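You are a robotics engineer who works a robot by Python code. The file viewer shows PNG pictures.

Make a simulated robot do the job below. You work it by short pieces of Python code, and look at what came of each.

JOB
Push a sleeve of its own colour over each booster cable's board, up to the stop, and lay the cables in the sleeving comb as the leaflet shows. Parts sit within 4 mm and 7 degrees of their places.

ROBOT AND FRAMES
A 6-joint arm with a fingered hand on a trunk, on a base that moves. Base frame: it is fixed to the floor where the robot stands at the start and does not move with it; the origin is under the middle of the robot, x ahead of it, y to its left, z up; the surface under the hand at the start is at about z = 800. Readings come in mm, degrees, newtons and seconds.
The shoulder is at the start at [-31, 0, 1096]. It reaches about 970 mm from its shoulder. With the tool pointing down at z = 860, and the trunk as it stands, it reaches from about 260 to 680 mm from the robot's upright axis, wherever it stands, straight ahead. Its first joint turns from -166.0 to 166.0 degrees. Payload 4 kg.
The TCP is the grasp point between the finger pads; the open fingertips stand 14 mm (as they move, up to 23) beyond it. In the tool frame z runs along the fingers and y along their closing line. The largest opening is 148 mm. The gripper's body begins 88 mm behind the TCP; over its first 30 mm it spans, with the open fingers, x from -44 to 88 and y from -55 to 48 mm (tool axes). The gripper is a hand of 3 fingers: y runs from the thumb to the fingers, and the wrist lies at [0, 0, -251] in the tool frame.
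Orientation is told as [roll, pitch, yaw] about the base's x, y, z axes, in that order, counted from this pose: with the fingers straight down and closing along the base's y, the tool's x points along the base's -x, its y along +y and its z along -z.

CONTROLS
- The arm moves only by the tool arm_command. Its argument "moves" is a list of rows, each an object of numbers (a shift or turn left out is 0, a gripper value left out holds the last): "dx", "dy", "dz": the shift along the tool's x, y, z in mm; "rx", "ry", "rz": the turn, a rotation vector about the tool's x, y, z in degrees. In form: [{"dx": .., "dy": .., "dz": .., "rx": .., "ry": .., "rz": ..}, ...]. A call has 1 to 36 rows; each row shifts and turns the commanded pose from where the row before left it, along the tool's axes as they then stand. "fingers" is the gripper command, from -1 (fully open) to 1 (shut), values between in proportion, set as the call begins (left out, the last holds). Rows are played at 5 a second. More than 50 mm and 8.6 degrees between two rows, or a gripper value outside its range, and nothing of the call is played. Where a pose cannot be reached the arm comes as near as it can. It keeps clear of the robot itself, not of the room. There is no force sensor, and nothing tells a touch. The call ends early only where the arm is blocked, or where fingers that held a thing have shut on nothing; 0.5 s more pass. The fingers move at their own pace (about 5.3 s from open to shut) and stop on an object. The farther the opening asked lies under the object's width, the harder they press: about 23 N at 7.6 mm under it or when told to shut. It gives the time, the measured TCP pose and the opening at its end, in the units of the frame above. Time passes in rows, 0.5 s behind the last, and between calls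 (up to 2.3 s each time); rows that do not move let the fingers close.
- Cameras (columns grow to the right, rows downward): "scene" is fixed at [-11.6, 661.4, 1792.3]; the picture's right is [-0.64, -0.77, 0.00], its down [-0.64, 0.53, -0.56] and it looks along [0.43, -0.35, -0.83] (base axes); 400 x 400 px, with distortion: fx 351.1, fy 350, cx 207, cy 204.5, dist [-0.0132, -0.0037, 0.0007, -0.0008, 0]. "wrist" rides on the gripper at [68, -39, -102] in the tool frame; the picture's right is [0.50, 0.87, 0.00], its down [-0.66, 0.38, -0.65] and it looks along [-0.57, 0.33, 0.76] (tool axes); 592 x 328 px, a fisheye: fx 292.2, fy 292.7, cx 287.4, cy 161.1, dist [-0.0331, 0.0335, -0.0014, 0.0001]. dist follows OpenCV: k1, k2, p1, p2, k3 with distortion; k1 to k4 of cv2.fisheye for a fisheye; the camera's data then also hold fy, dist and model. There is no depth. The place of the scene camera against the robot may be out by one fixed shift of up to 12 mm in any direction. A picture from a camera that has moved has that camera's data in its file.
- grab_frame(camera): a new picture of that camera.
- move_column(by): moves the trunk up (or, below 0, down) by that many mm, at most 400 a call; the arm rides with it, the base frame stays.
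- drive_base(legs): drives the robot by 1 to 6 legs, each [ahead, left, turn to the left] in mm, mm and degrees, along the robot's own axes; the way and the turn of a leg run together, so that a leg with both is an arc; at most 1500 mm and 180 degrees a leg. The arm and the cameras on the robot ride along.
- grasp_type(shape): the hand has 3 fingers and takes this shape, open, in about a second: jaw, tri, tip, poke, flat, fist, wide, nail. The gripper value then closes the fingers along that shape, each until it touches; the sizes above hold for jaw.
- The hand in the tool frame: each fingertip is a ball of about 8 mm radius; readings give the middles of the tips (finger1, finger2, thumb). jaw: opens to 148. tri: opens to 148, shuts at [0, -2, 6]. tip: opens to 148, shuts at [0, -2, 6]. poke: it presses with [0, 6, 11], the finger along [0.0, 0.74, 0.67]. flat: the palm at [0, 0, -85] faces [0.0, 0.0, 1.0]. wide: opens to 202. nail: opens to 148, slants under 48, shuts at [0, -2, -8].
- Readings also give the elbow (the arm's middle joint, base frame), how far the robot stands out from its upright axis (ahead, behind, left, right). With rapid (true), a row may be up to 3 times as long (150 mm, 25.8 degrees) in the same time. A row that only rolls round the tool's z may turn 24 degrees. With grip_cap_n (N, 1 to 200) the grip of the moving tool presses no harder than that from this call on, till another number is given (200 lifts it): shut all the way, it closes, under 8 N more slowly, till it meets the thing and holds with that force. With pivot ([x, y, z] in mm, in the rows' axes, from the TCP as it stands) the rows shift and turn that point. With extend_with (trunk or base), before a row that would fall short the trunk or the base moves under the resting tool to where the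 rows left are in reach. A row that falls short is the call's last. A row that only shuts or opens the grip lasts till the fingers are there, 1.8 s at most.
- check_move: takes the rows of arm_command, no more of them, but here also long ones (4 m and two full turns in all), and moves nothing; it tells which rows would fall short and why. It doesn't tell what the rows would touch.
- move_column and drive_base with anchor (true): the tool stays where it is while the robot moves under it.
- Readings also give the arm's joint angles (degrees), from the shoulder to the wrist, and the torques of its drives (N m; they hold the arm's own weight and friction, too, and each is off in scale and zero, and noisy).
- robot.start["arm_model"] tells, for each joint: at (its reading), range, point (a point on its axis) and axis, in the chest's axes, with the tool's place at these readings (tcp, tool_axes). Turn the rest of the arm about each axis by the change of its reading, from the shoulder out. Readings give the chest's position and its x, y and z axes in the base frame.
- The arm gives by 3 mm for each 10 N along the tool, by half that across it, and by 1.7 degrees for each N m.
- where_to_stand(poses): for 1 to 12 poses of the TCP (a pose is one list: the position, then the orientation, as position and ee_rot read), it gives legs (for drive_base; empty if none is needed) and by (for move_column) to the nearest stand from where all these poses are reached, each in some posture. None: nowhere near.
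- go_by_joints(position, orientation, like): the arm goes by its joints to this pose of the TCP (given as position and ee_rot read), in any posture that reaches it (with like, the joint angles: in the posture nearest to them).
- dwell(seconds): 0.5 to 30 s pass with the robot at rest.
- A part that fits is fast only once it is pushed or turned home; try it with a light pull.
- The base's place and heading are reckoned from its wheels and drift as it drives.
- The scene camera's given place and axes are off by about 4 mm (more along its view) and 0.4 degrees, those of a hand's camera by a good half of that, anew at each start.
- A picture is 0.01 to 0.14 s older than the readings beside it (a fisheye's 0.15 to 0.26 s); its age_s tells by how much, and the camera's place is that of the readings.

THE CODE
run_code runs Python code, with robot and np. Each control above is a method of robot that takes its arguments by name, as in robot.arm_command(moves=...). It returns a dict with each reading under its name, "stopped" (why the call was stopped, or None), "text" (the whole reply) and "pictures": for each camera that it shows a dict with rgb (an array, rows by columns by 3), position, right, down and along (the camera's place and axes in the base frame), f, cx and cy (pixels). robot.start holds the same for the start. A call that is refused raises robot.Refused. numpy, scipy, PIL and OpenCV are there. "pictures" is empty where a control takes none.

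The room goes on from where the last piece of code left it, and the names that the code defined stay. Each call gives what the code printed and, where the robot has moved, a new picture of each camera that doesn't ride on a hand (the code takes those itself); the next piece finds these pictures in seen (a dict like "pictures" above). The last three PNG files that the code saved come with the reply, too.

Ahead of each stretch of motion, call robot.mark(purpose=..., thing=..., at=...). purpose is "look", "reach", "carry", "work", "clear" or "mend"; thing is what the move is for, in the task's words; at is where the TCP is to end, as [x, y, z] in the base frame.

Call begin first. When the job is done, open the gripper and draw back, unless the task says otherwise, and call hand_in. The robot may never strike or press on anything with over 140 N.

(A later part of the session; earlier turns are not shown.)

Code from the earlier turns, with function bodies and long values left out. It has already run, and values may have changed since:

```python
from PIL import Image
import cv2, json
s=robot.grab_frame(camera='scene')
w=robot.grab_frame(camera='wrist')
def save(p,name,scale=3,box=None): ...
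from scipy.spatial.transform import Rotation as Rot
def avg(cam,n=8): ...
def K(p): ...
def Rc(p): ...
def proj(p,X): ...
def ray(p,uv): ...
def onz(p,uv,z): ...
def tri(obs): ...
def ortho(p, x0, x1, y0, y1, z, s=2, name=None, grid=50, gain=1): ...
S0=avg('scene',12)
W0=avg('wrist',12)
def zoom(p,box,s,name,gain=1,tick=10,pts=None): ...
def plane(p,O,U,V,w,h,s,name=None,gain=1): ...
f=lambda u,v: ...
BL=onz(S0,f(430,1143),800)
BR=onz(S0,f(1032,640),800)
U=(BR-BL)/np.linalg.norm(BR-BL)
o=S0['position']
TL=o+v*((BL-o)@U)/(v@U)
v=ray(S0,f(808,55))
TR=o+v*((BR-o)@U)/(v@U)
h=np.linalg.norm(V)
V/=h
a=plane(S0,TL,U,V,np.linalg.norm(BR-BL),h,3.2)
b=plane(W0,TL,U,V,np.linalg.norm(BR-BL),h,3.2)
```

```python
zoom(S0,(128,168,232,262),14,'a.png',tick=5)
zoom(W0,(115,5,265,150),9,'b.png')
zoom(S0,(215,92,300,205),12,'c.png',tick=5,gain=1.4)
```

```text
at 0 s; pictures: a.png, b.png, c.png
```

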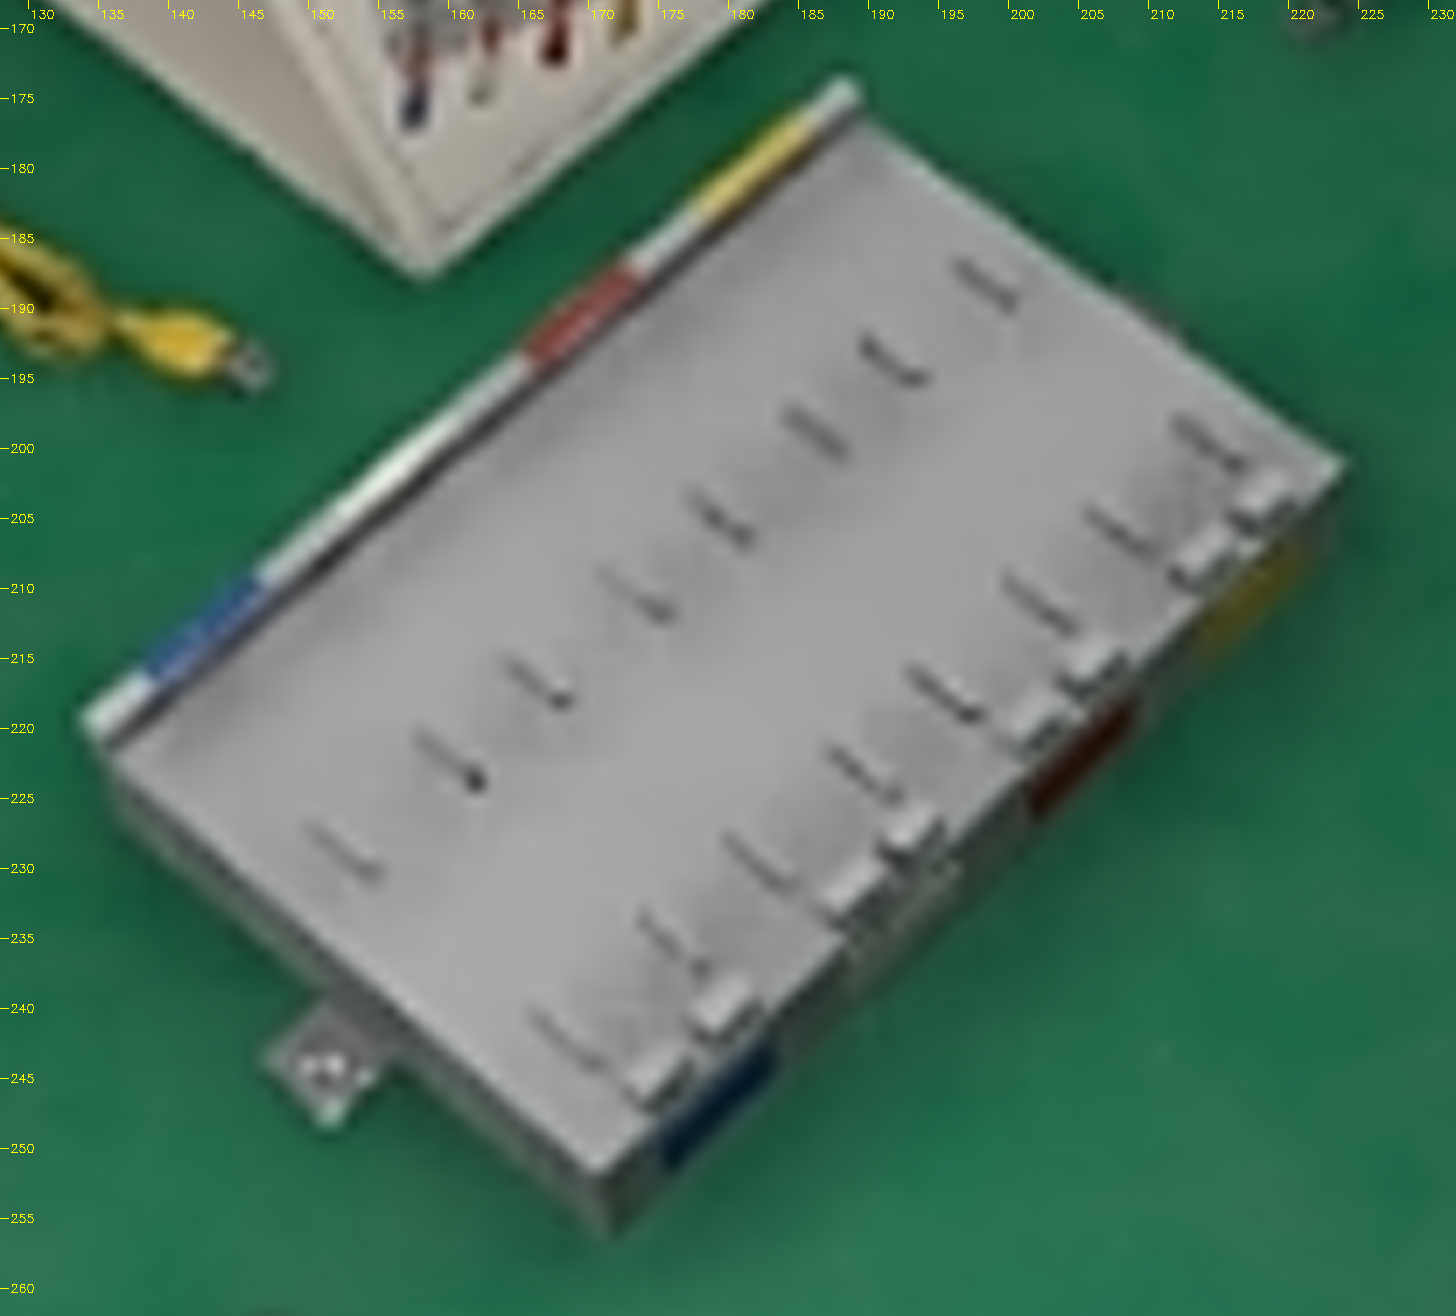

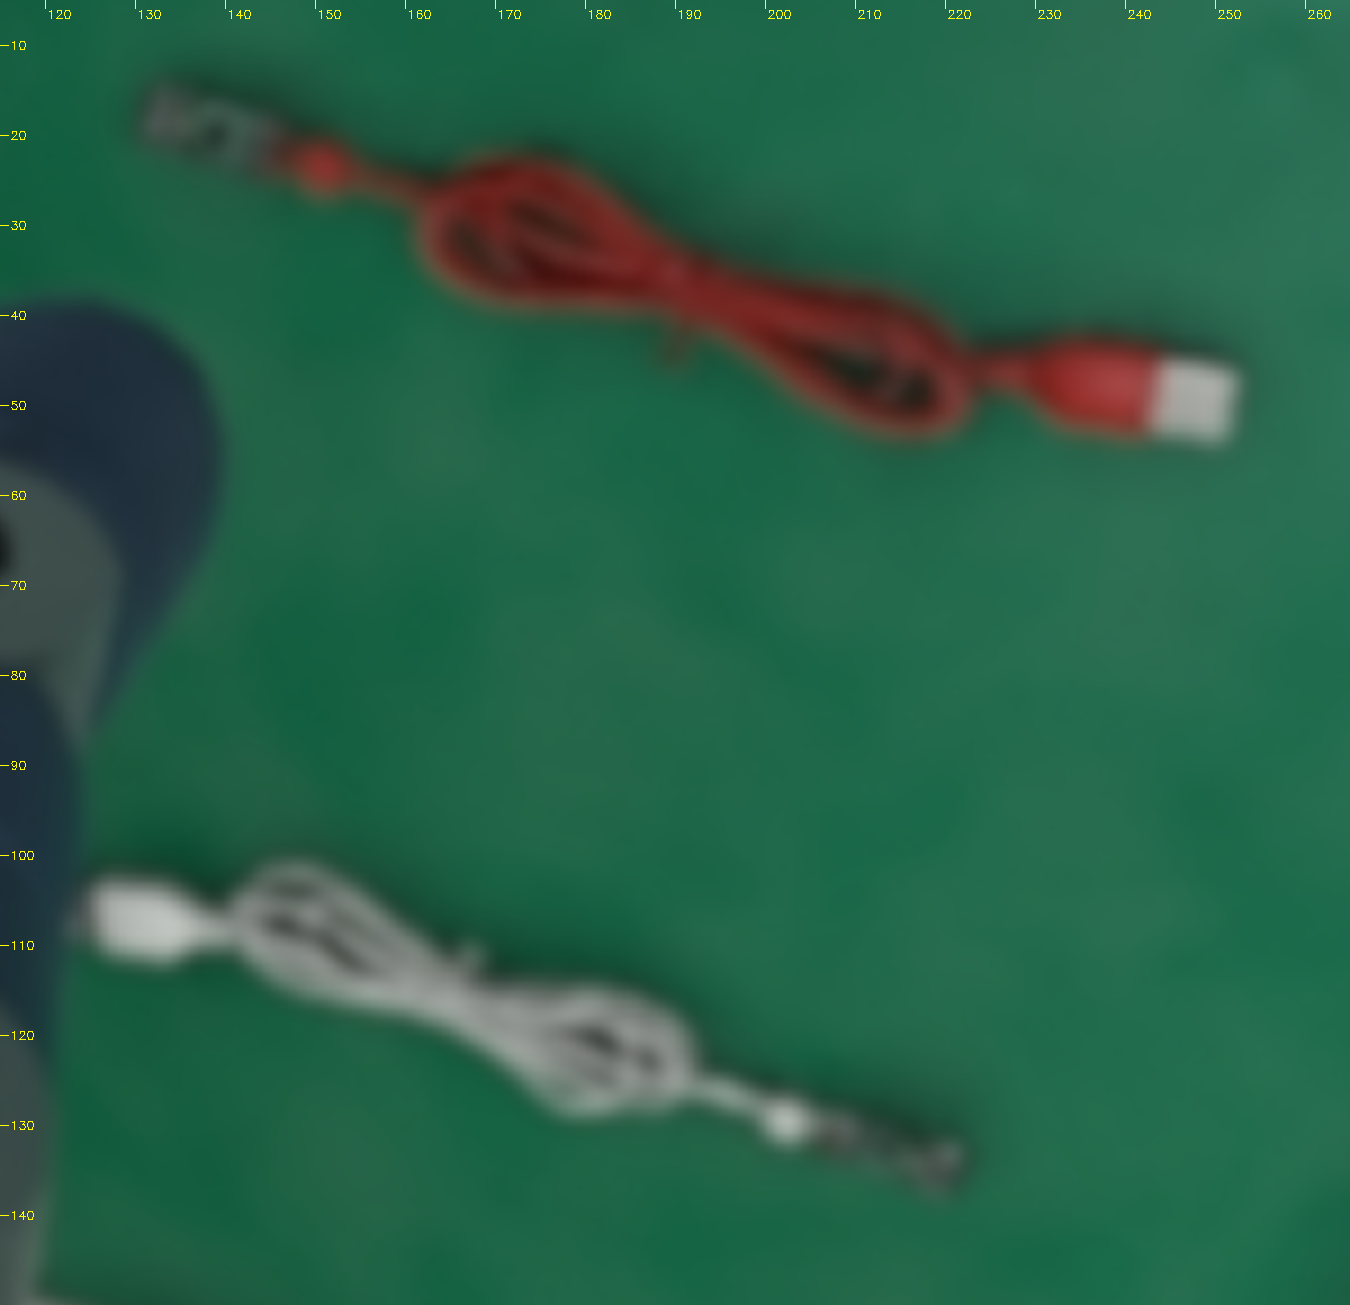

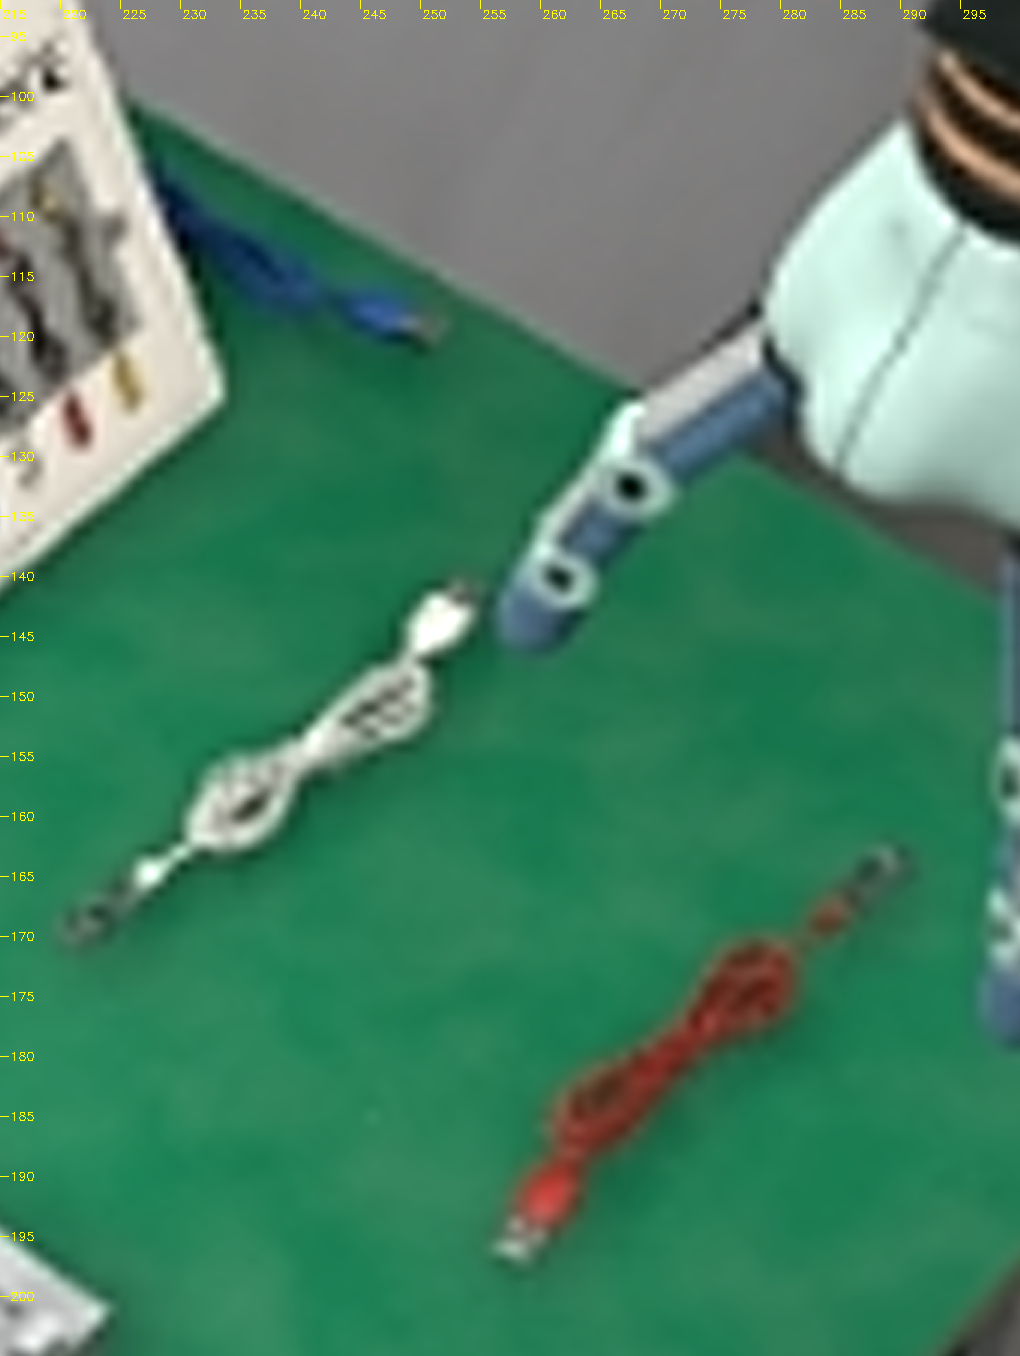

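```python
sa=lambda u,v:(128+u/14,168+v/14); wc=lambda u,v:(260+u/8,90+v/8); wb=lambda u,v:(115+u/9,5+v/9); sc=lambda u,v:(215+u/12,92+v/12)
pairs={'FRtop':(sa(1349,463),wc(351,187)),'FLtop':(sa(597,1175),wc(1308,550)),'FLbot':(sa(612,1240),wc(1256,458)),
'BRwall':(sa(842,73),wc(66,790)),'BLwall':(sa(78,718),wc(950,1019)),
'yel':(sa(752,167),wc(212,815)),'red':(sa(582,315),wc(443,876)),'blue':(sa(203,631),wc(850,977)),
'b1':(sa(1264,490),wc(458,279)),'b2':(sa(1203,548),wc(555,314)),'b3':(sa(1094,657),wc(724,371)),'b4':(sa(1035,715),wc(812,404)),'b5':(sa(908,826),wc(962,462)),'b6':(sa(848,884),wc(1037,489)),'b7':(sa(722,1003),wc(1168,540)),'b8':(sa(660,1068),wc(1235,566)),
'wbead':(sc(150,873),wb(788,1121)),'rbead':(sc(828,918),wb(324,168)),'wwaist':(sc(313,747),wb(452,995)),'rwaist':(sc(685,1042),wb(688,290)),'rplug':(sc(545,1195),wb(1100,386))}
for k,(a,b) in pairs.items():
    X,e=tri([(S0,a),(W0,b)]);print(k,X.round(1),e)
for k,uv in {'bluplug':sc(380,312),'bluwaist':sc(200,235),'yelwaist':(75+450/9-.5,165+175/9-.5),'yelbead':(75+322/9-.5,165+92/9-.5)}.items(): print(k,onz(S0,uv,806).round(1))
```

```text
FRtop [451.  204.8 842.5] [array([0.5, 0.8]), array([-0.9,  1.7])]
FLtop [416.  448.6 839.4] [array([0.4, 0.6]), array([-0.5,  1. ])]
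FLbot [416.8 447.6 804.8] [array([0.4, 0.6]), array([-0.5,  1. ])]
BRwall [613.9 229.3 851.5] [array([0.2, 0.7]), array([-0.7,  1. ])]
BLwall [577.4 474.2 851.1] [array([0.1, 0.4]), array([-0.3,  0.5])]
yel [605.7 263.2 850. ] [array([0.2, 0.7]), array([-0.7,  1. ])]
red [595.7 321.2 850.9] [array([0.2, 0.6]), array([-0.6,  0.8])]
blue [579.7 439.3 848.6] [array([0.2, 0.6]), array([-0.5,  0.8])]
b1 [453.1 229.6 852.2] [array([0.5, 0.8]), array([-0.9,  1.6])]
b2 [450.3 250.5 851.7] [array([0.4, 0.7]), array([-0.8,  1.5])]
b3 [444.1 288.1 850.9] [array([0.4, 0.6]), array([-0.7,  1.3])]
b4 [440.5 308.3 851.7] [array([0.4, 0.6]), array([-0.6,  1.1])]
b5 [436.5 347.5 850. ] [array([0.4, 0.6]), array([-0.6,  1.2])]
b6 [433.  366.9 850.5] [array([0.4, 0.6]), array([-0.6,  1.2])]
b7 [428.  405.6 849. ] [array([0.4, 0.6]), array([-0.5,  1. ])]
b8 [424.2 425.4 849.5] [array([0.3, 0.4]), array([-0.4,  0.7])]
wbead [578.3  78.2 814.4] [array([0.3, 0.8]), array([-1. ,  1.5])]
rbead [432.1 -62.6 822.7] [array([0.5, 0.6]), array([-0.7,  1.9])]
wwaist [583.9   6.1 814.1] [array([0.3, 1. ]), array([-1.3,  1.8])]
rwaist [426.4   3.9 822.8] [array([0.5, 0.6]), array([-0.6,  1.6])]
rplug [414.   71.8 819. ] [array([0.6, 0.7]), array([-0.7,  1.9])]
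bluplug [ 724.1 -153.   806. ]
bluwaist [ 791.4 -131.5  806. ]
yelwaist [751.1 409.9 806. ]
yelbead [819.3 427.  806. ]
at 0 s; pictures: none, as the robot has not moved
```

```python
P={'blue':[791,-131,813,0,0,15],'blueup':[770,-135,920,0,0,15],'white':[584,6,813,0,0,-85],'red':[426,4,813,0,0,-85],'yel':[751,410,813,0,0,14],
'pb':[505,428,850,0,0,-171.5],'pw':[514,369,850,0,0,8.5],'pr':[523,310,850,0,0,-171.5],'py':[532,251,850,0,0,-171.5]}
for k,v in P.items(): print(k,robot.where_to_stand(poses=[v])['text'])
print(robot.where_to_stand(poses=list(P.values()))['text'])
print(robot.where_to_stand(poses=[P[k] for k in P if k!='yel'])['text'])
R0=np.diag([-1.,1,-1])
def Rm(e): return Rot.from_euler('xyz',e,degrees=True).as_matrix()@R0
def Eu(R): return Rot.from_matrix(R@R0.T).as_euler('xyz',degrees=True)
def row(p0,Ra,p1,Rb):
    d=Ra.T@(np.asarray(p1,float)-p0); r=Rot.from_matrix(Ra.T@Rb).as_rotvec(degrees=True)
    return dict(zip(['dx','dy','dz','rx','ry','rz'],[float(x) for x in (*d,*r)]))
p0=np.array(robot.start['position']);Ra=Rm(robot.start['ee_rot'])
for k in ['blue','yel']:
    print(k,robot.check_move(moves=[row(p0,Ra,P[k][:3],Rm(P[k][3:]))]))
Q={'ib':[390,412,845,0,-70,8.5],'iy':[415,236,845,0,-70,8.5],'sb':[435,555,860,0,20,8.5],'sr':[410,712,860,0,20,8.5]}
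for k,v in Q.items(): print(k,Rm(v[3:])[:,2].round(2),robot.where_to_stand(poses=[v])['text'])
```

```text
blue legs: [[300.0, 150.0, 0.0]]
by: -200.0
blueup legs: [[375.0, -525.0, 0.0]]
by: 0.0
white legs: [[75.0, 0.0, 0.0]]
by: 0.0
red legs: []
by: 0.0
yel legs: [[225.0, 300.0, 0.0]]
by: -100.0
pb legs: [[75.0, 75.0, 0.0]]
by: 0.0
pw legs: [[75.0, 75.0, 0.0]]
by: 0.0
pr legs: [[75.0, 0.0, 0.0]]
by: 0.0
py legs: [[75.0, 0.0, 0.0]]
by: 0.0
legs: [[225.0, 150.0, 0.0]]
by: -100.0
legs: [[150.0, 0.0, 0.0]]
by: 0.0
blue {'stopped': None, 'text': 'would fall short: row 1 (row 1: the arm is stretched; short by 134.0 mm and 3.0 degrees; no clear posture reaches the last pose from here; it does with the base 200.0 mm ahead and 0.0 to the left; with extend_with the robot looks for a place from which the rows are in reach)\nfingertips at the last pose, as now bent (base frame): [[711.0, -111.0, 807.0], [848.0, -74.0, 807.0], [811.0, -212.0, 807.0]]', 'would fall short': 'row 1 (row 1: the arm is stretched; short by 134.0 mm and 3.0 degrees; no clear posture reaches the last pose from here; it does with the base 200.0 mm ahead and 0.0 to the left; with extend_with the robot looks for a place from which the rows are in reach)', 'fingertips at the last pose, as now bent (base frame)': [[711.0, -111.0, 807.0], [848.0, -74.0, 807.0], [811.0, -212.0, 807.0]], 'pictures': {}}
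yel {'stopped': None, 'text': 'would fall short: row 1 (row 1: the arm is stretched; short by 189.0 mm and 4.0 degrees; no clear posture reaches the last pose from here; it does with the base 300.0 mm ahead and 0.0 to the left; with extend_with the robot looks for a place from which the rows are in reach)\nfingertips at the last pose, as now bent (base frame): [[672.0, 431.0, 807.0], [810.0, 466.0, 807.0], [771.0, 329.0, 807.0]]', 'would fall short': 'row 1 (row 1: the arm is stretched; short by 189.0 mm and 4.0 degrees; no clear posture reaches the last pose from here; it does with the base 300.0 mm ahead and 0.0 to the left; with extend_with the robot looks for a place from which the rows are in reach)', 'fingertips at the last pose, as now bent (base frame)': [[672.0, 431.0, 807.0], [810.0, 466.0, 807.0], [771.0, 329.0, 807.0]], 'pictures': {}}
ib [ 0.93  0.14 -0.34] legs: []
by: 0.0
iy [ 0.93  0.14 -0.34] legs: []
by: 0.0
sb [-0.34 -0.05 -0.94] legs: [[150.0, 150.0, 0.0]]
by: 0.0
sr [-0.34 -0.05 -0.94] legs: [[150.0, 300.0, 0.0]]
by: 0.0
at 0 s; pictures: scene
```

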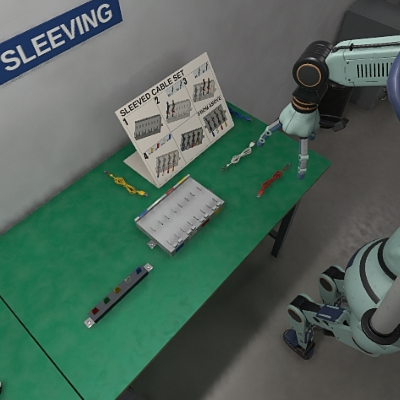

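```python
print('leg',onz(S0,(274,257),0)); print('toe',onz(S0,(284,333),20), 'heel',onz(S0,(309,358),20))
for z in (300,400,500): print(z,'knee',onz(S0,(288,308),z),onz(S0,(319,278),z))
for z in (600,700,800,900): print(z,'torso',onz(S0,(345,275),z),onz(S0,(352,255),z),onz(S0,(368,243),z),onz(S0,(353,310),z))
print('edge',onz(S0,(332,162),800),onz(S0,(116,399),800))
zoom(S0,(250,130,400,400),5,'a.png',gain=1.5)
print(robot.start['text'][-1500:])
```

```text
leg [ 404.49060244 -166.24987209    0.        ]
toe [81.14379784 97.4082304  20.        ] heel [-73.82488868  89.83023755  20.        ]
300 knee [127.8156414   97.66646181 300.        ] [ 132.83495692 -109.75120195  300.        ]
400 knee [118.47330799 135.44261528 400.        ] [123.1562759  -58.07585504 400.        ]
500 knee [109.13097459 173.21876875 500.        ] [113.47759487  -6.40050813 500.        ]
600 torso [ 51.28353458 -36.25095015 600.        ] [  84.92024357 -120.5026813   600.        ] [  77.34159738 -208.98887385  600.        ] [-46.85805132  44.72438653 600.        ]
700 torso [ 46.00939765  22.26208769 700.        ] [ 76.82494511 -54.92332365 700.        ] [  69.88193141 -135.98804572  700.        ] [-43.90090535  96.4459007  700.        ]
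800 torso [ 40.73526073  80.77512553 800.        ] [ 68.72964665  10.65603401 800.        ] [ 62.42226544 -62.98721758 800.        ] [-40.94375939 148.16741487 800.        ]
900 torso [ 35.4611238  139.28816336 900.        ] [ 60.63434819  76.23539166 900.        ] [ 54.96259947  10.01361055 900.        ] [-37.98661343 199.88892904 900.        ]
edge [ 354.05274202 -241.35668984  800.        ] [194.86108193 784.27740209 800.        ]
t: 0.0
position: [329.3, 107.3, 1117.9]
ee_rot: [0.0, 0.0, 0.1]
gripper_width: 148.1
shape: jaw
fingertips: [[71.2, 41.3, 5.7], [-71.5, 41.4, 6.6], [0.5, -82.2, 6.1]]
joint angles: [-18.8, -7.8, 0.0, 112.4, -3.1, 66.9, -70.1]
joint torques: [-0.45, -5.84, 0.53, -8.74, 0.16, -0.04, -0.12]
elbow: [15.1, -1.8, 1469.0]
trunk travel left (down, up): [-248.0, 69.0]
robot x, y, heading: [-0.0, 0.6, 0.2]
stands out: [411.0, 294.0, 341.0, 260.0]
chest position: [-61.2, 2.1, 1100.8]
chest axes: [[0.9878, 0.0, -0.1557], [0.0, 1.0, 0.0], [0.1557, 0.0, 0.9878]]
at 0 s; pictures: a.png
```

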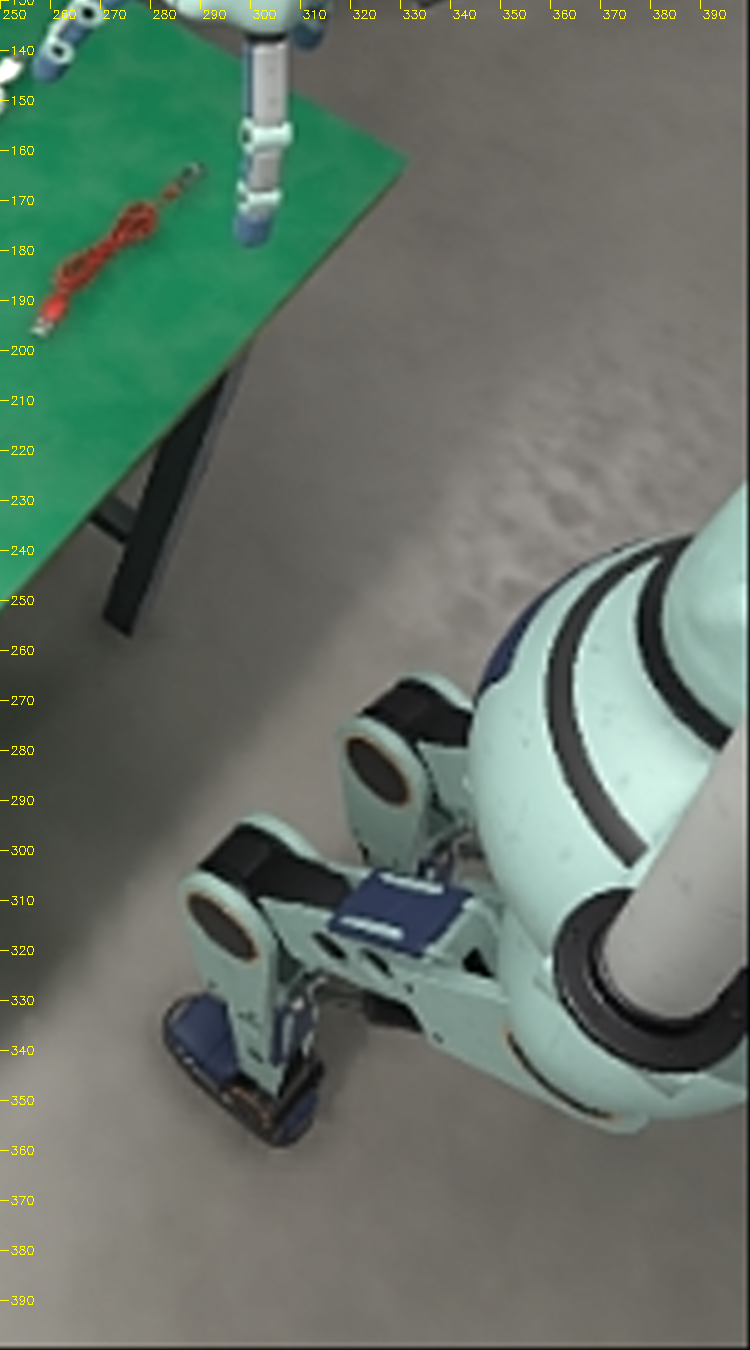

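```python
LOG=[];PIC={'S0':S0,'W0':W0}
def upd(r,show=True):
    global cur,pos,Rcur
    cur=r;pos=np.array(r['position'],float);Rcur=Rm(r['ee_rot']);LOG.append(r)
    if show: print({k:r.get(k) for k in ['stopped','t','position','ee_rot','gripper_width','fingertips','joint angles','joint torques','robot x, y, heading']})
    return r
def wpic(name,n=6):
    p=avg('wrist',n);p['tcp']=pos.copy();p['R']=Rcur.copy();p['tips']=cur['fingertips'];PIC[name]=p;return p
robot.mark(purpose='reach',thing='blue booster cable',at=[791,-131,814])
upd(robot.drive_base(legs=[[175,0,0]]))
print(cur['text'])
W1=wpic('W1');S1=avg('scene');save(W1,'w.png',2.5)
ortho(W1,400,1000,-250,750,800,1.5,'wo.png')
```

```text
{'stopped': None, 't': 1.8, 'position': [507.5, 106.1, 1117.5], 'ee_rot': [0.0, 0.0, 0.0], 'gripper_width': 148.1, 'fingertips': [[71.2, 41.3, 5.7], [-71.5, 41.4, 6.6], [0.5, -82.2, 6.1]], 'joint angles': [-18.8, -7.8, 0.0, 112.4, -3.1, 66.9, -70.1], 'joint torques': [-0.4, -5.76, 0.47, -8.82, 0.22, -0.02, -0.19], 'robot x, y, heading': [180.5, -1.0, 0.0]}
t: 1.8
position: [507.5, 106.1, 1117.5]
ee_rot: [0.0, 0.0, 0.0]
gripper_width: 148.1
shape: jaw
fingertips: [[71.2, 41.3, 5.7], [-71.5, 41.4, 6.6], [0.5, -82.2, 6.1]]
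joint angles: [-18.8, -7.8, 0.0, 112.4, -3.1, 66.9, -70.1]
joint torques: [-0.4, -5.76, 0.47, -8.82, 0.22, -0.02, -0.19]
elbow: [193.7, -4.0, 1467.1]
trunk travel left (down, up): [-248.0, 69.0]
robot x, y, heading: [180.5, -1.0, 0.0]
stands out: [412.0, 294.0, 341.0, 260.0]
chest position: [117.0, -2.1, 1099.6]
chest axes: [[0.9877, -0.0026, -0.1561], [0.0026, 1.0, 0.0], [0.1561, -0.0004, 0.9877]]
at 2 s; pictures: scene, w.png, wo.png
```

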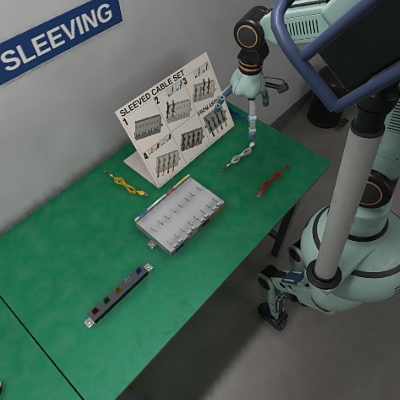

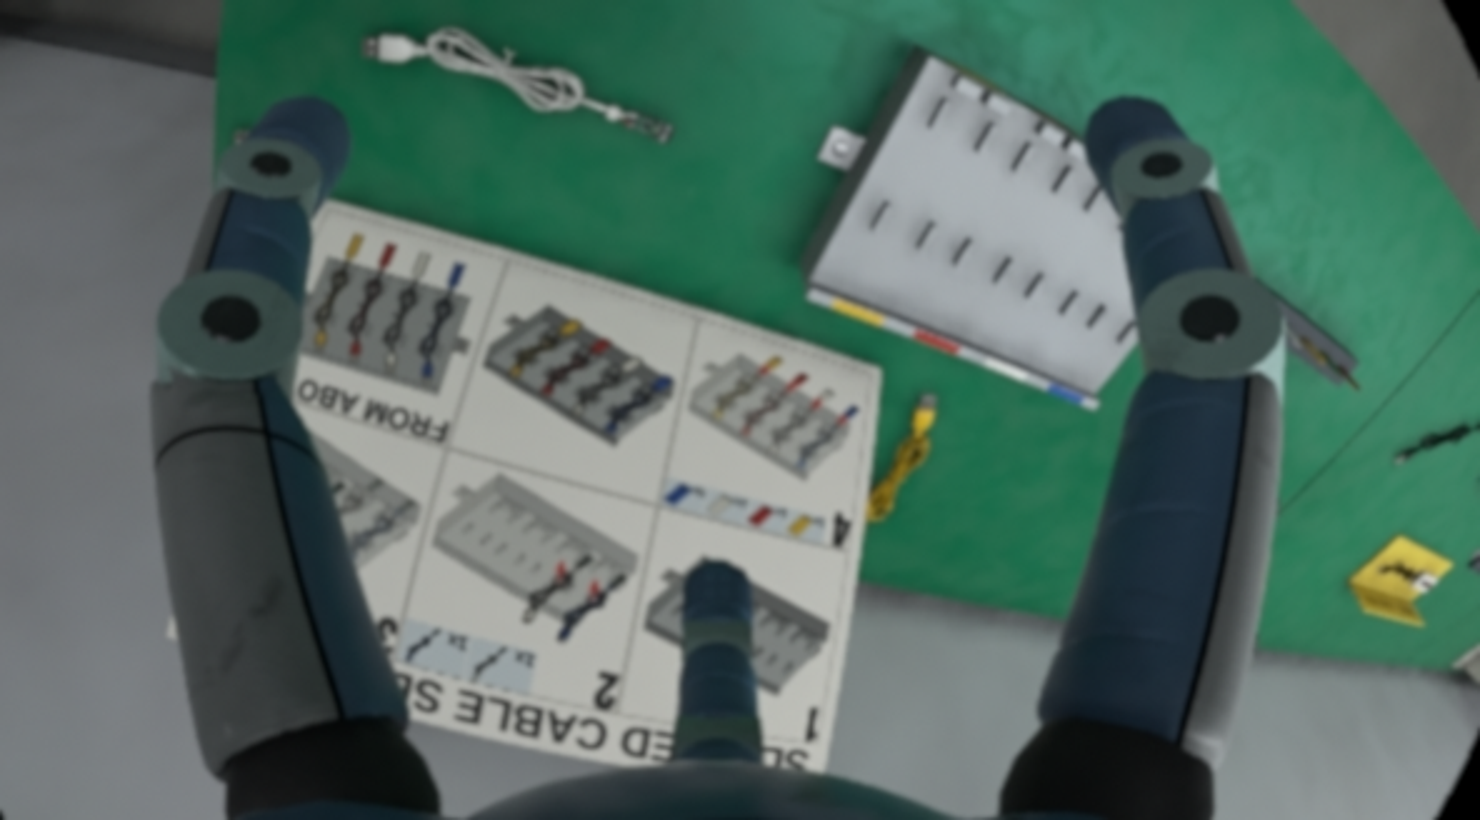

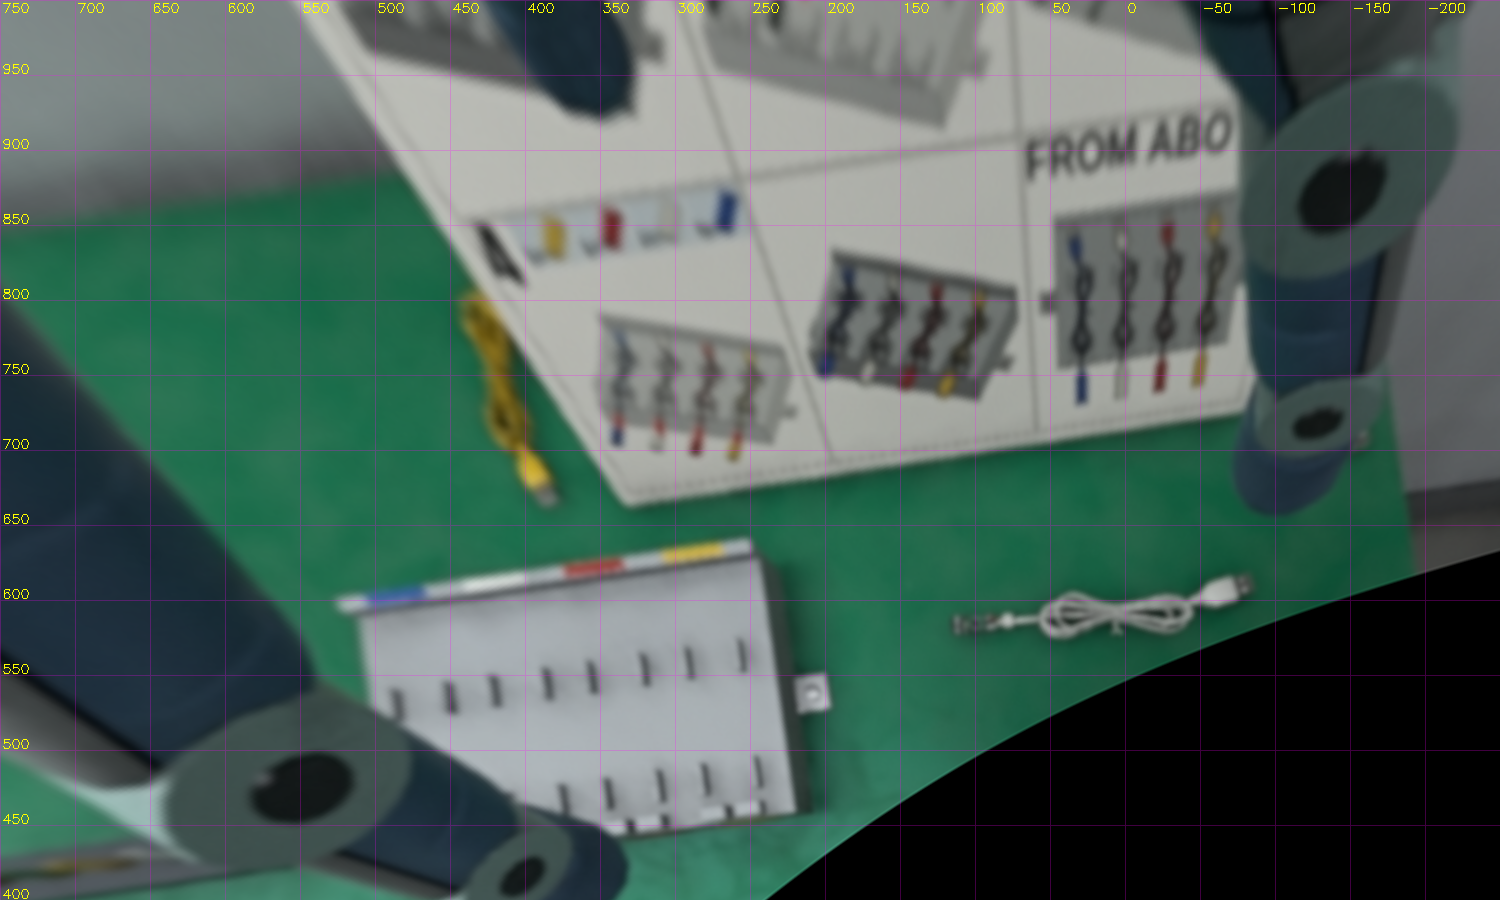

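```python
from scipy.interpolate import make_interp_spline
from scipy.ndimage import gaussian_filter1d
cp=pos.copy();cR=Rcur.copy()   # commanded pose
def plan(wps,v=40,w=8,smooth=0.06,minrows=1,ease=True,p0=None,Ra=None):
    """wps: list of (pos, R or euler). Rounded polyline -> list of poses"""
    p0=cp if p0 is None else p0; Ra=cR if Ra is None else Ra
    Ps=[np.array(p0,float)];Rs=[Ra]
    for p,e in wps:
        Ps.append(np.array(p,float));e=np.asarray(e,float);Rs.append(e if e.shape==(3,3) else Rm(e))
    dP=[];dQ=[]
    for i in range(len(Ps)-1):
        rv=Rot.from_matrix(Rs[i].T@Rs[i+1]).as_rotvec()
        c=max(np.linalg.norm(Ps[i+1]-Ps[i])/v,np.degrees(np.linalg.norm(rv))/w,0.05);n=int(np.ceil(c*40))
        for t in np.arange(n)/n:
            dP.append(Ps[i]+t*(Ps[i+1]-Ps[i]));dQ.append((Rot.from_matrix(Rs[i])*Rot.from_rotvec(rv*t)).as_quat())
    dP.append(Ps[-1]);dQ.append(Rot.from_matrix(Rs[-1]).as_quat());dP=np.array(dP);dQ=np.array(dQ)
    for i in range(1,len(dQ)):
        if dQ[i]@dQ[i-1]<0:dQ[i]*=-1
    A=np.hstack([dP,dQ]);N=len(A)
    if len(wps)>1 and smooth:
        sg=min(25,N*smooth);m=min(N-1,int(4*sg)+1)
        B=np.vstack([2*A[0]-A[m:0:-1],A,2*A[-1]-A[-2:-m-2:-1]]);A2=gaussian_filter1d(B,sg,axis=0)[m:m+N];A2[0]=A[0];A2[-1]=A[-1];A=A2
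    L=(N-1)/40
    n=max(minrows,int(np.ceil(L+(1.1 if ease and L>1 else 0))))
    wt=np.ones(n)
    if ease and n>2: wt[0]=0.5;wt[-1]=0.4
    s=np.cumsum(wt)/wt.sum()*(N-1)
    out=[]
    for x in s:
        a=np.array([np.interp(x,np.arange(N),A[:,k]) for k in range(7)]);out.append((a[:3],Rot.from_quat(a[3:]).as_matrix()))
    return out
def torows(poses):
    rows=[];p,R=cp,cR
    for q,Q in poses: rows.append(row(p,R,q,Q));p,R=q,Q
    return rows
def fo(mm): return float(np.clip(1-2*mm/148,-1,1))
def go(wps,opening=None,check=True,extra=0,kw={},**k):
    global cp,cR
    poses=plan(wps,**k);assert len(poses)+extra<=36,len(poses)
    rows=torows(poses)+[{'dx':0}]*extra
    if check:
        c=robot.check_move(moves=rows)
        if 'would fall short' in c and not str(c['would fall short']).startswith('no'): print('NOT MOVED',c['text']);return None
    a=dict(kw)
    if opening is not None:a['fingers']=fo(opening)
    r=upd(robot.arm_command(moves=rows,**a))
    cp,cR=poses[-1]
    print('rows',len(rows),'err',(pos-cp).round(1),Rot.from_matrix(Rcur@cR.T).as_rotvec(degrees=True).round(1))
    if r['stopped']: print(r['text']);cp=pos.copy();cR=Rcur.copy()
    return r
print(robot.check_move(moves=[row(cp,cR,[791,-131,813],Rm([6,0,15]))])['text'])
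robot.mark(purpose='reach',thing='blue booster cable',at=[791,-131,814])
r=go([([755,-150,915],[4,0,15])],opening=42)
if r:
    W2=wpic('W2');save(W2,'w.png',2.5);ortho(W2,660,930,-230,-30,806,4,'wo.png',grid=20,gain=1.6)
```

```text
every row is in reach
fingertips at the last pose, as now bent (base frame): [[711.0, -111.0, 812.0], [849.0, -74.0, 812.0], [811.0, -211.0, 799.0]]
{'stopped': None, 't': 4.8, 'position': [755.6, -151.1, 915.7], 'ee_rot': [4.0, -0.1, 14.9], 'gripper_width': 41.1, 'fingertips': [[25.4, 13.9, 6.1], [-25.0, 14.3, 6.2], [0.2, -29.1, 6.4]], 'joint angles': [15.6, 42.3, 0.0, 68.5, 6.7, 62.8, -123.7], 'joint torques': [0.77, -15.37, 0.23, -8.61, 0.22, 0.03, -0.14], 'robot x, y, heading': [180.9, -1.0, 0.0]}
rows 12 err [ 0.6 -1.1  0.7] [ 0.  -0.1 -0.1]
at 5 s; pictures: scene, w.png, wo.png
```

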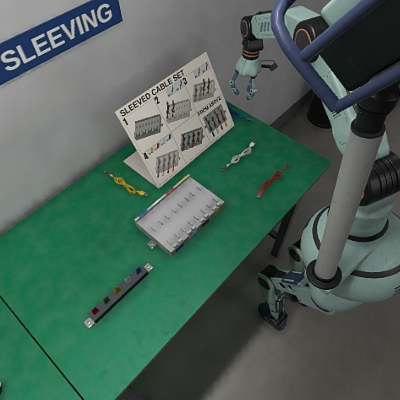

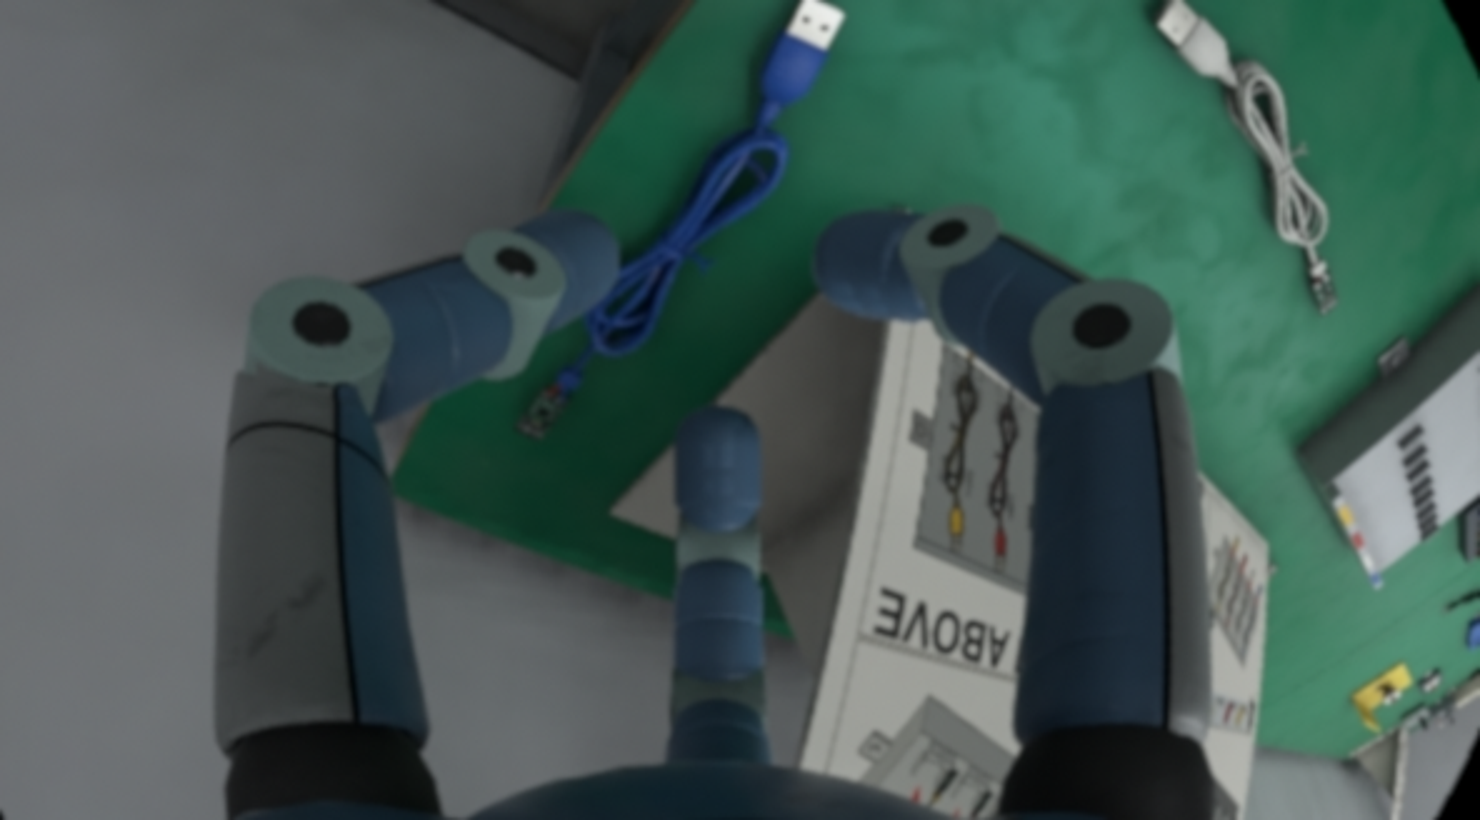

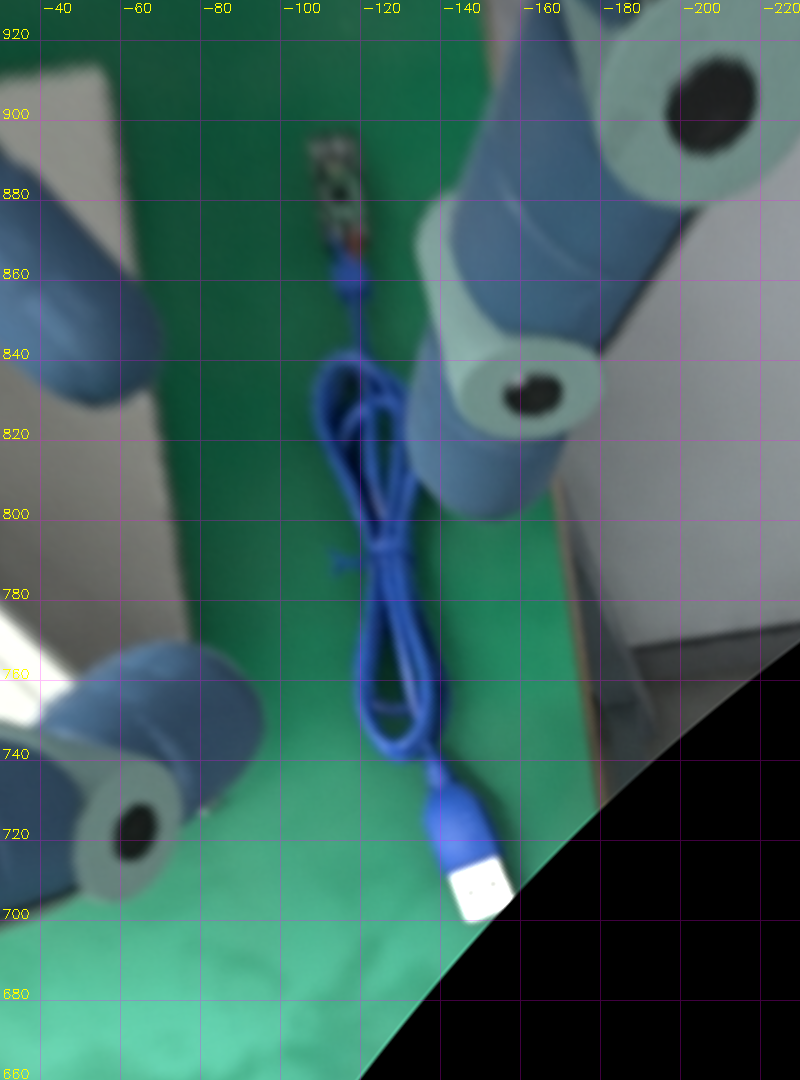

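```python
def toolcam(p):
    q=dict(p);R=p['R'];q['position']=R.T@(p['position']-p['tcp'])
    for k in('right','down','along'):q[k]=R.T@p[k]
    return q
T=toolcam(W2);print(T['position'],T['right'],T['down'],T['along'])
g=lambda u,v:(u/2.5-.5,v/2.5-.5)
def onplane(p,uv,P0,n):
    v=ray(p,uv);o=p['position'];return o+v*((np.asarray(P0)-o)@n)/(v@n)
for uv in [(322,323),(250,323),(516,262),(215,740)]: print(uv,onplane(T,g(*uv),[9,0,0],np.array([1.,0,0])).round(1))
print('leafBL',tri([(W0,g(756,505)),(W1,g(882,368)),(W2,g(1270,545))]))
print('screw',tri([(W0,wc(156,381)),(W1,g(842,148)),(W2,g(1395,356))]))
print('wwaist',tri([(W0,wb(452,995)),(W1,g(503,69)),(W2,g(1283,162))]))
print('wbead',tri([(W0,wb(788,1121)),(W1,g(612,114)),(W2,g(1318,268))]))
print('wplug',tri([(W0,wb(135,922)),(W1,g(397,48)),(W2,g(1206,50))]))
zoom(W2,(195,0,350,185),7,'a.png',gain=1.8)
zoom(W2,(450,0,592,245),6,'b.png',gain=1.3)
```

```text
[  67.07682488  -38.78866911 -102.57284589] [ 5.00845132e-01  8.65497060e-01 -7.01919139e-04] [-0.65490023  0.3784136  -0.65405446] [-0.56581763  0.32808786  0.75651774]
(322, 323) [  9.  -57.2 -41. ]
(250, 323) [  9.  -64.5 -45.7]
(516, 262) [  9.  -38.9 -13.4]
(215, 740) [  9.  -48.4 -88.1]
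leafBL (array([660.52264904, 333.0440385 , 802.7745723 ]), [array([-0.6,  1.3]), array([0.8, 0.2]), array([ 0. , -1.8])])
screw (array([536.91795064, 209.91414444, 799.16733031]), [array([-0.4,  1.3]), array([ 0.7, -0.2]), array([-0.1, -1.5])])
wwaist (array([588.2693164 ,   7.08508699, 805.20304637]), [array([0.2, 1.1]), array([0.2, 0. ]), array([ 0. , -2.1])])
wbead (array([584.99198911,  79.06800786, 804.54591634]), [array([-0.5,  1.2]), array([ 1. , -0.1]), array([-0.1, -1.8])])
wplug (array([602.56576691, -60.87283111, 806.00573008]), [array([1. , 1.2]), array([-0.5,  0.2]), array([ 0.1, -3.2])])
at 5 s; pictures: a.png, b.png
```

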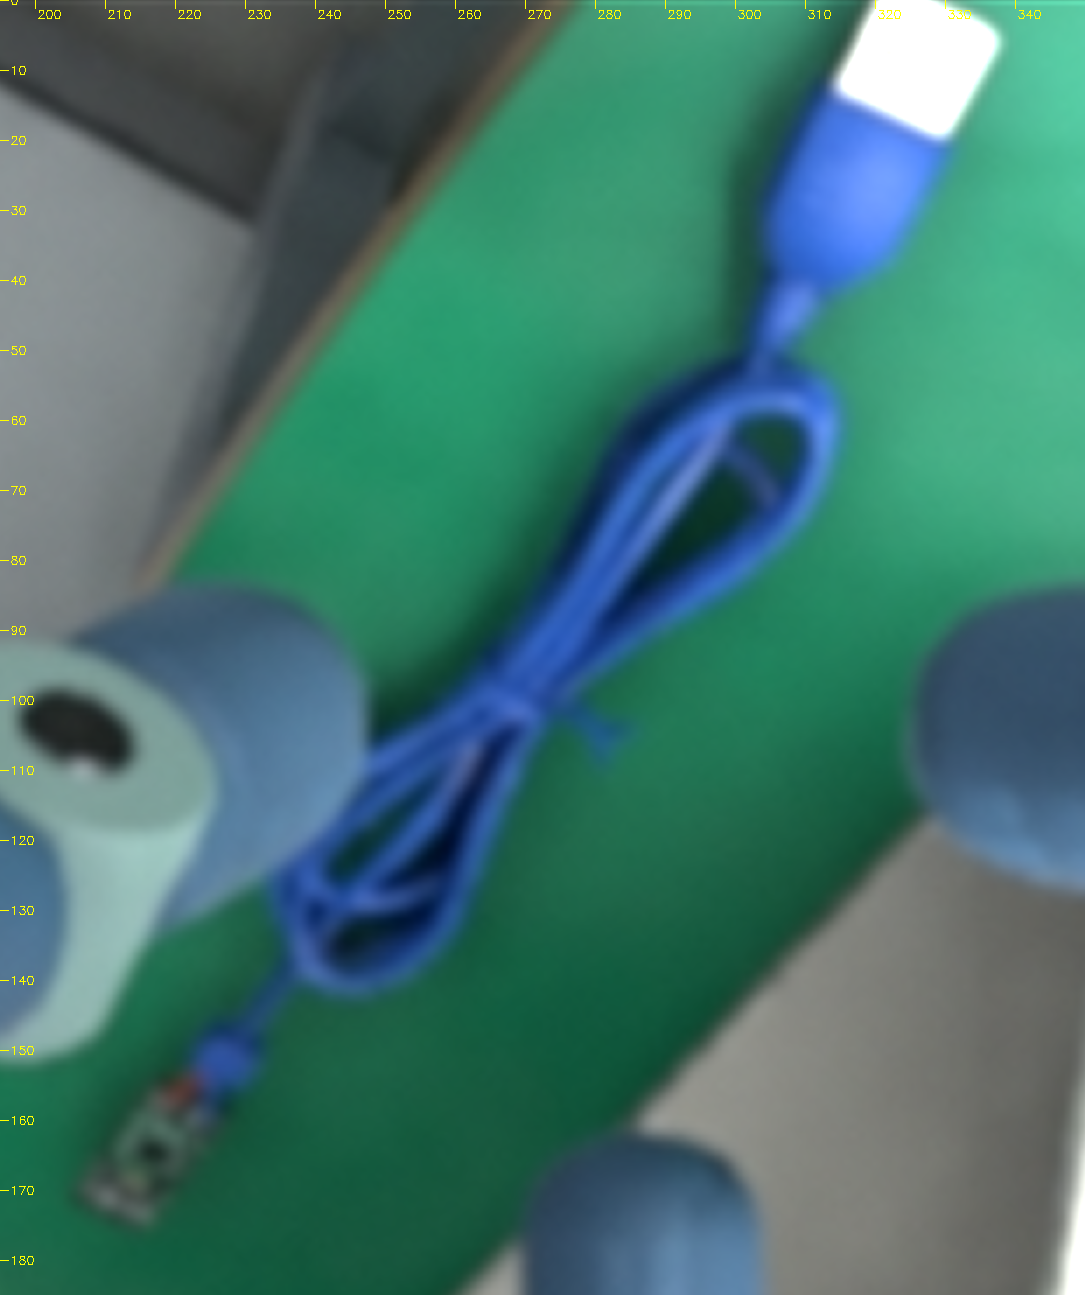

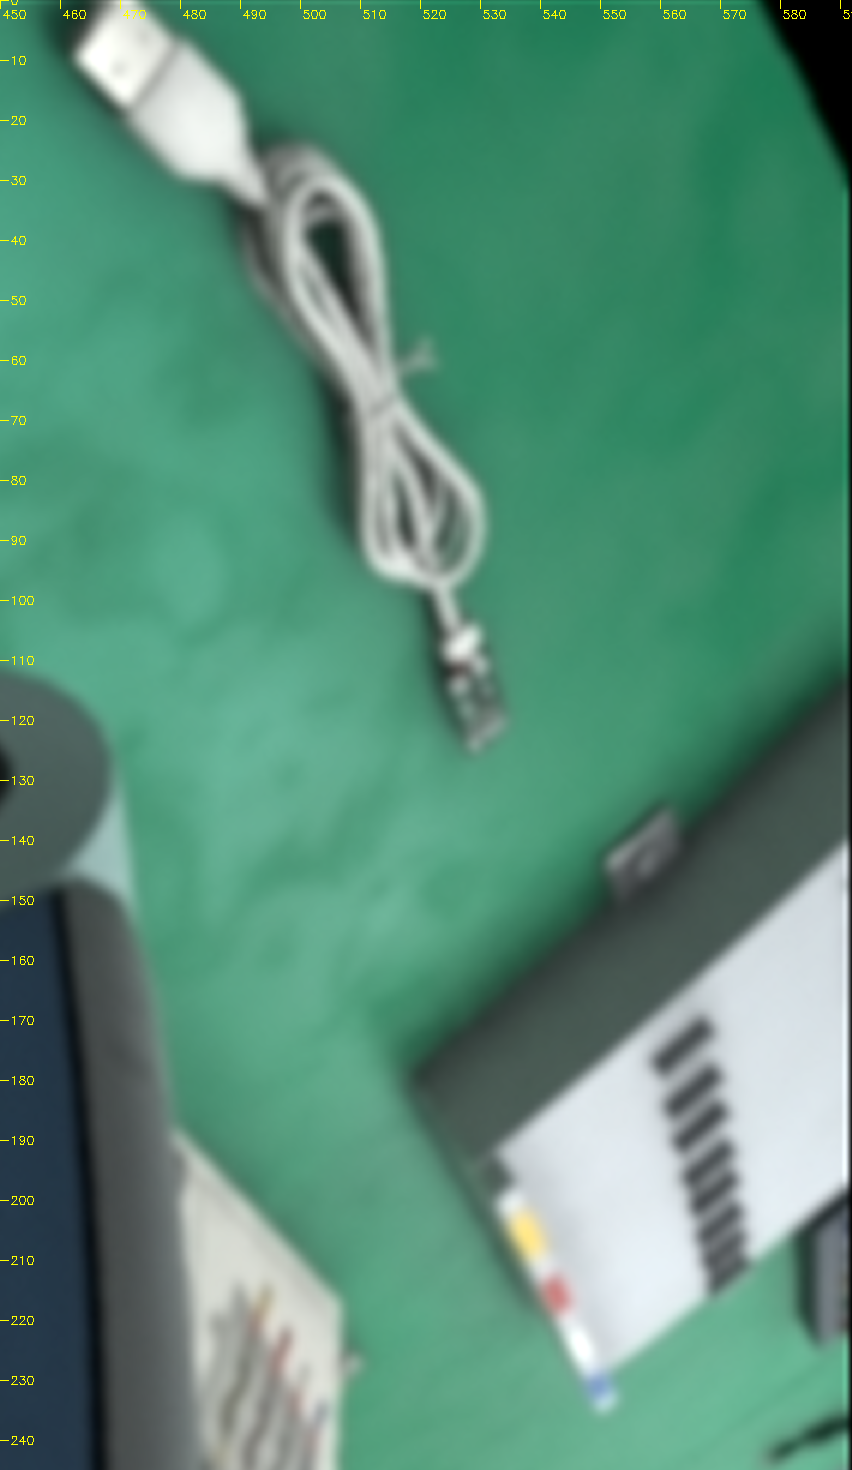

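```python
r=go([([786,-129,852],[3,0,8.7])],opening=56,v=30)
if r:
    W3=wpic('W3');save(W3,'w.png',2.5);ortho(W3,700,930,-200,-30,806,5,'wo.png',grid=20,gain=1.6);ortho(W2,700,930,-200,-30,806,5,'wo2.png',grid=20,gain=1.6)
```

```text
{'stopped': None, 't': 5.9, 'position': [785.5, -130.6, 853.0], 'ee_rot': [2.8, -0.1, 8.7], 'gripper_width': 55.3, 'fingertips': [[30.8, 19.1, 6.0], [-30.3, 18.1, 6.2], [0.3, -35.9, 6.0]], 'joint angles': [12.6, 50.5, 0.0, 62.7, 5.3, 59.0, -114.1], 'joint torques': [0.66, -16.02, 0.19, -8.71, 0.24, -0.07, -0.13], 'robot x, y, heading': [180.9, -1.0, 0.0]}
rows 4 err [-0.5 -1.6  1. ] [-0.2 -0.1 -0. ]
at 6 s; pictures: scene, w.png, wo.png, wo2.png
```

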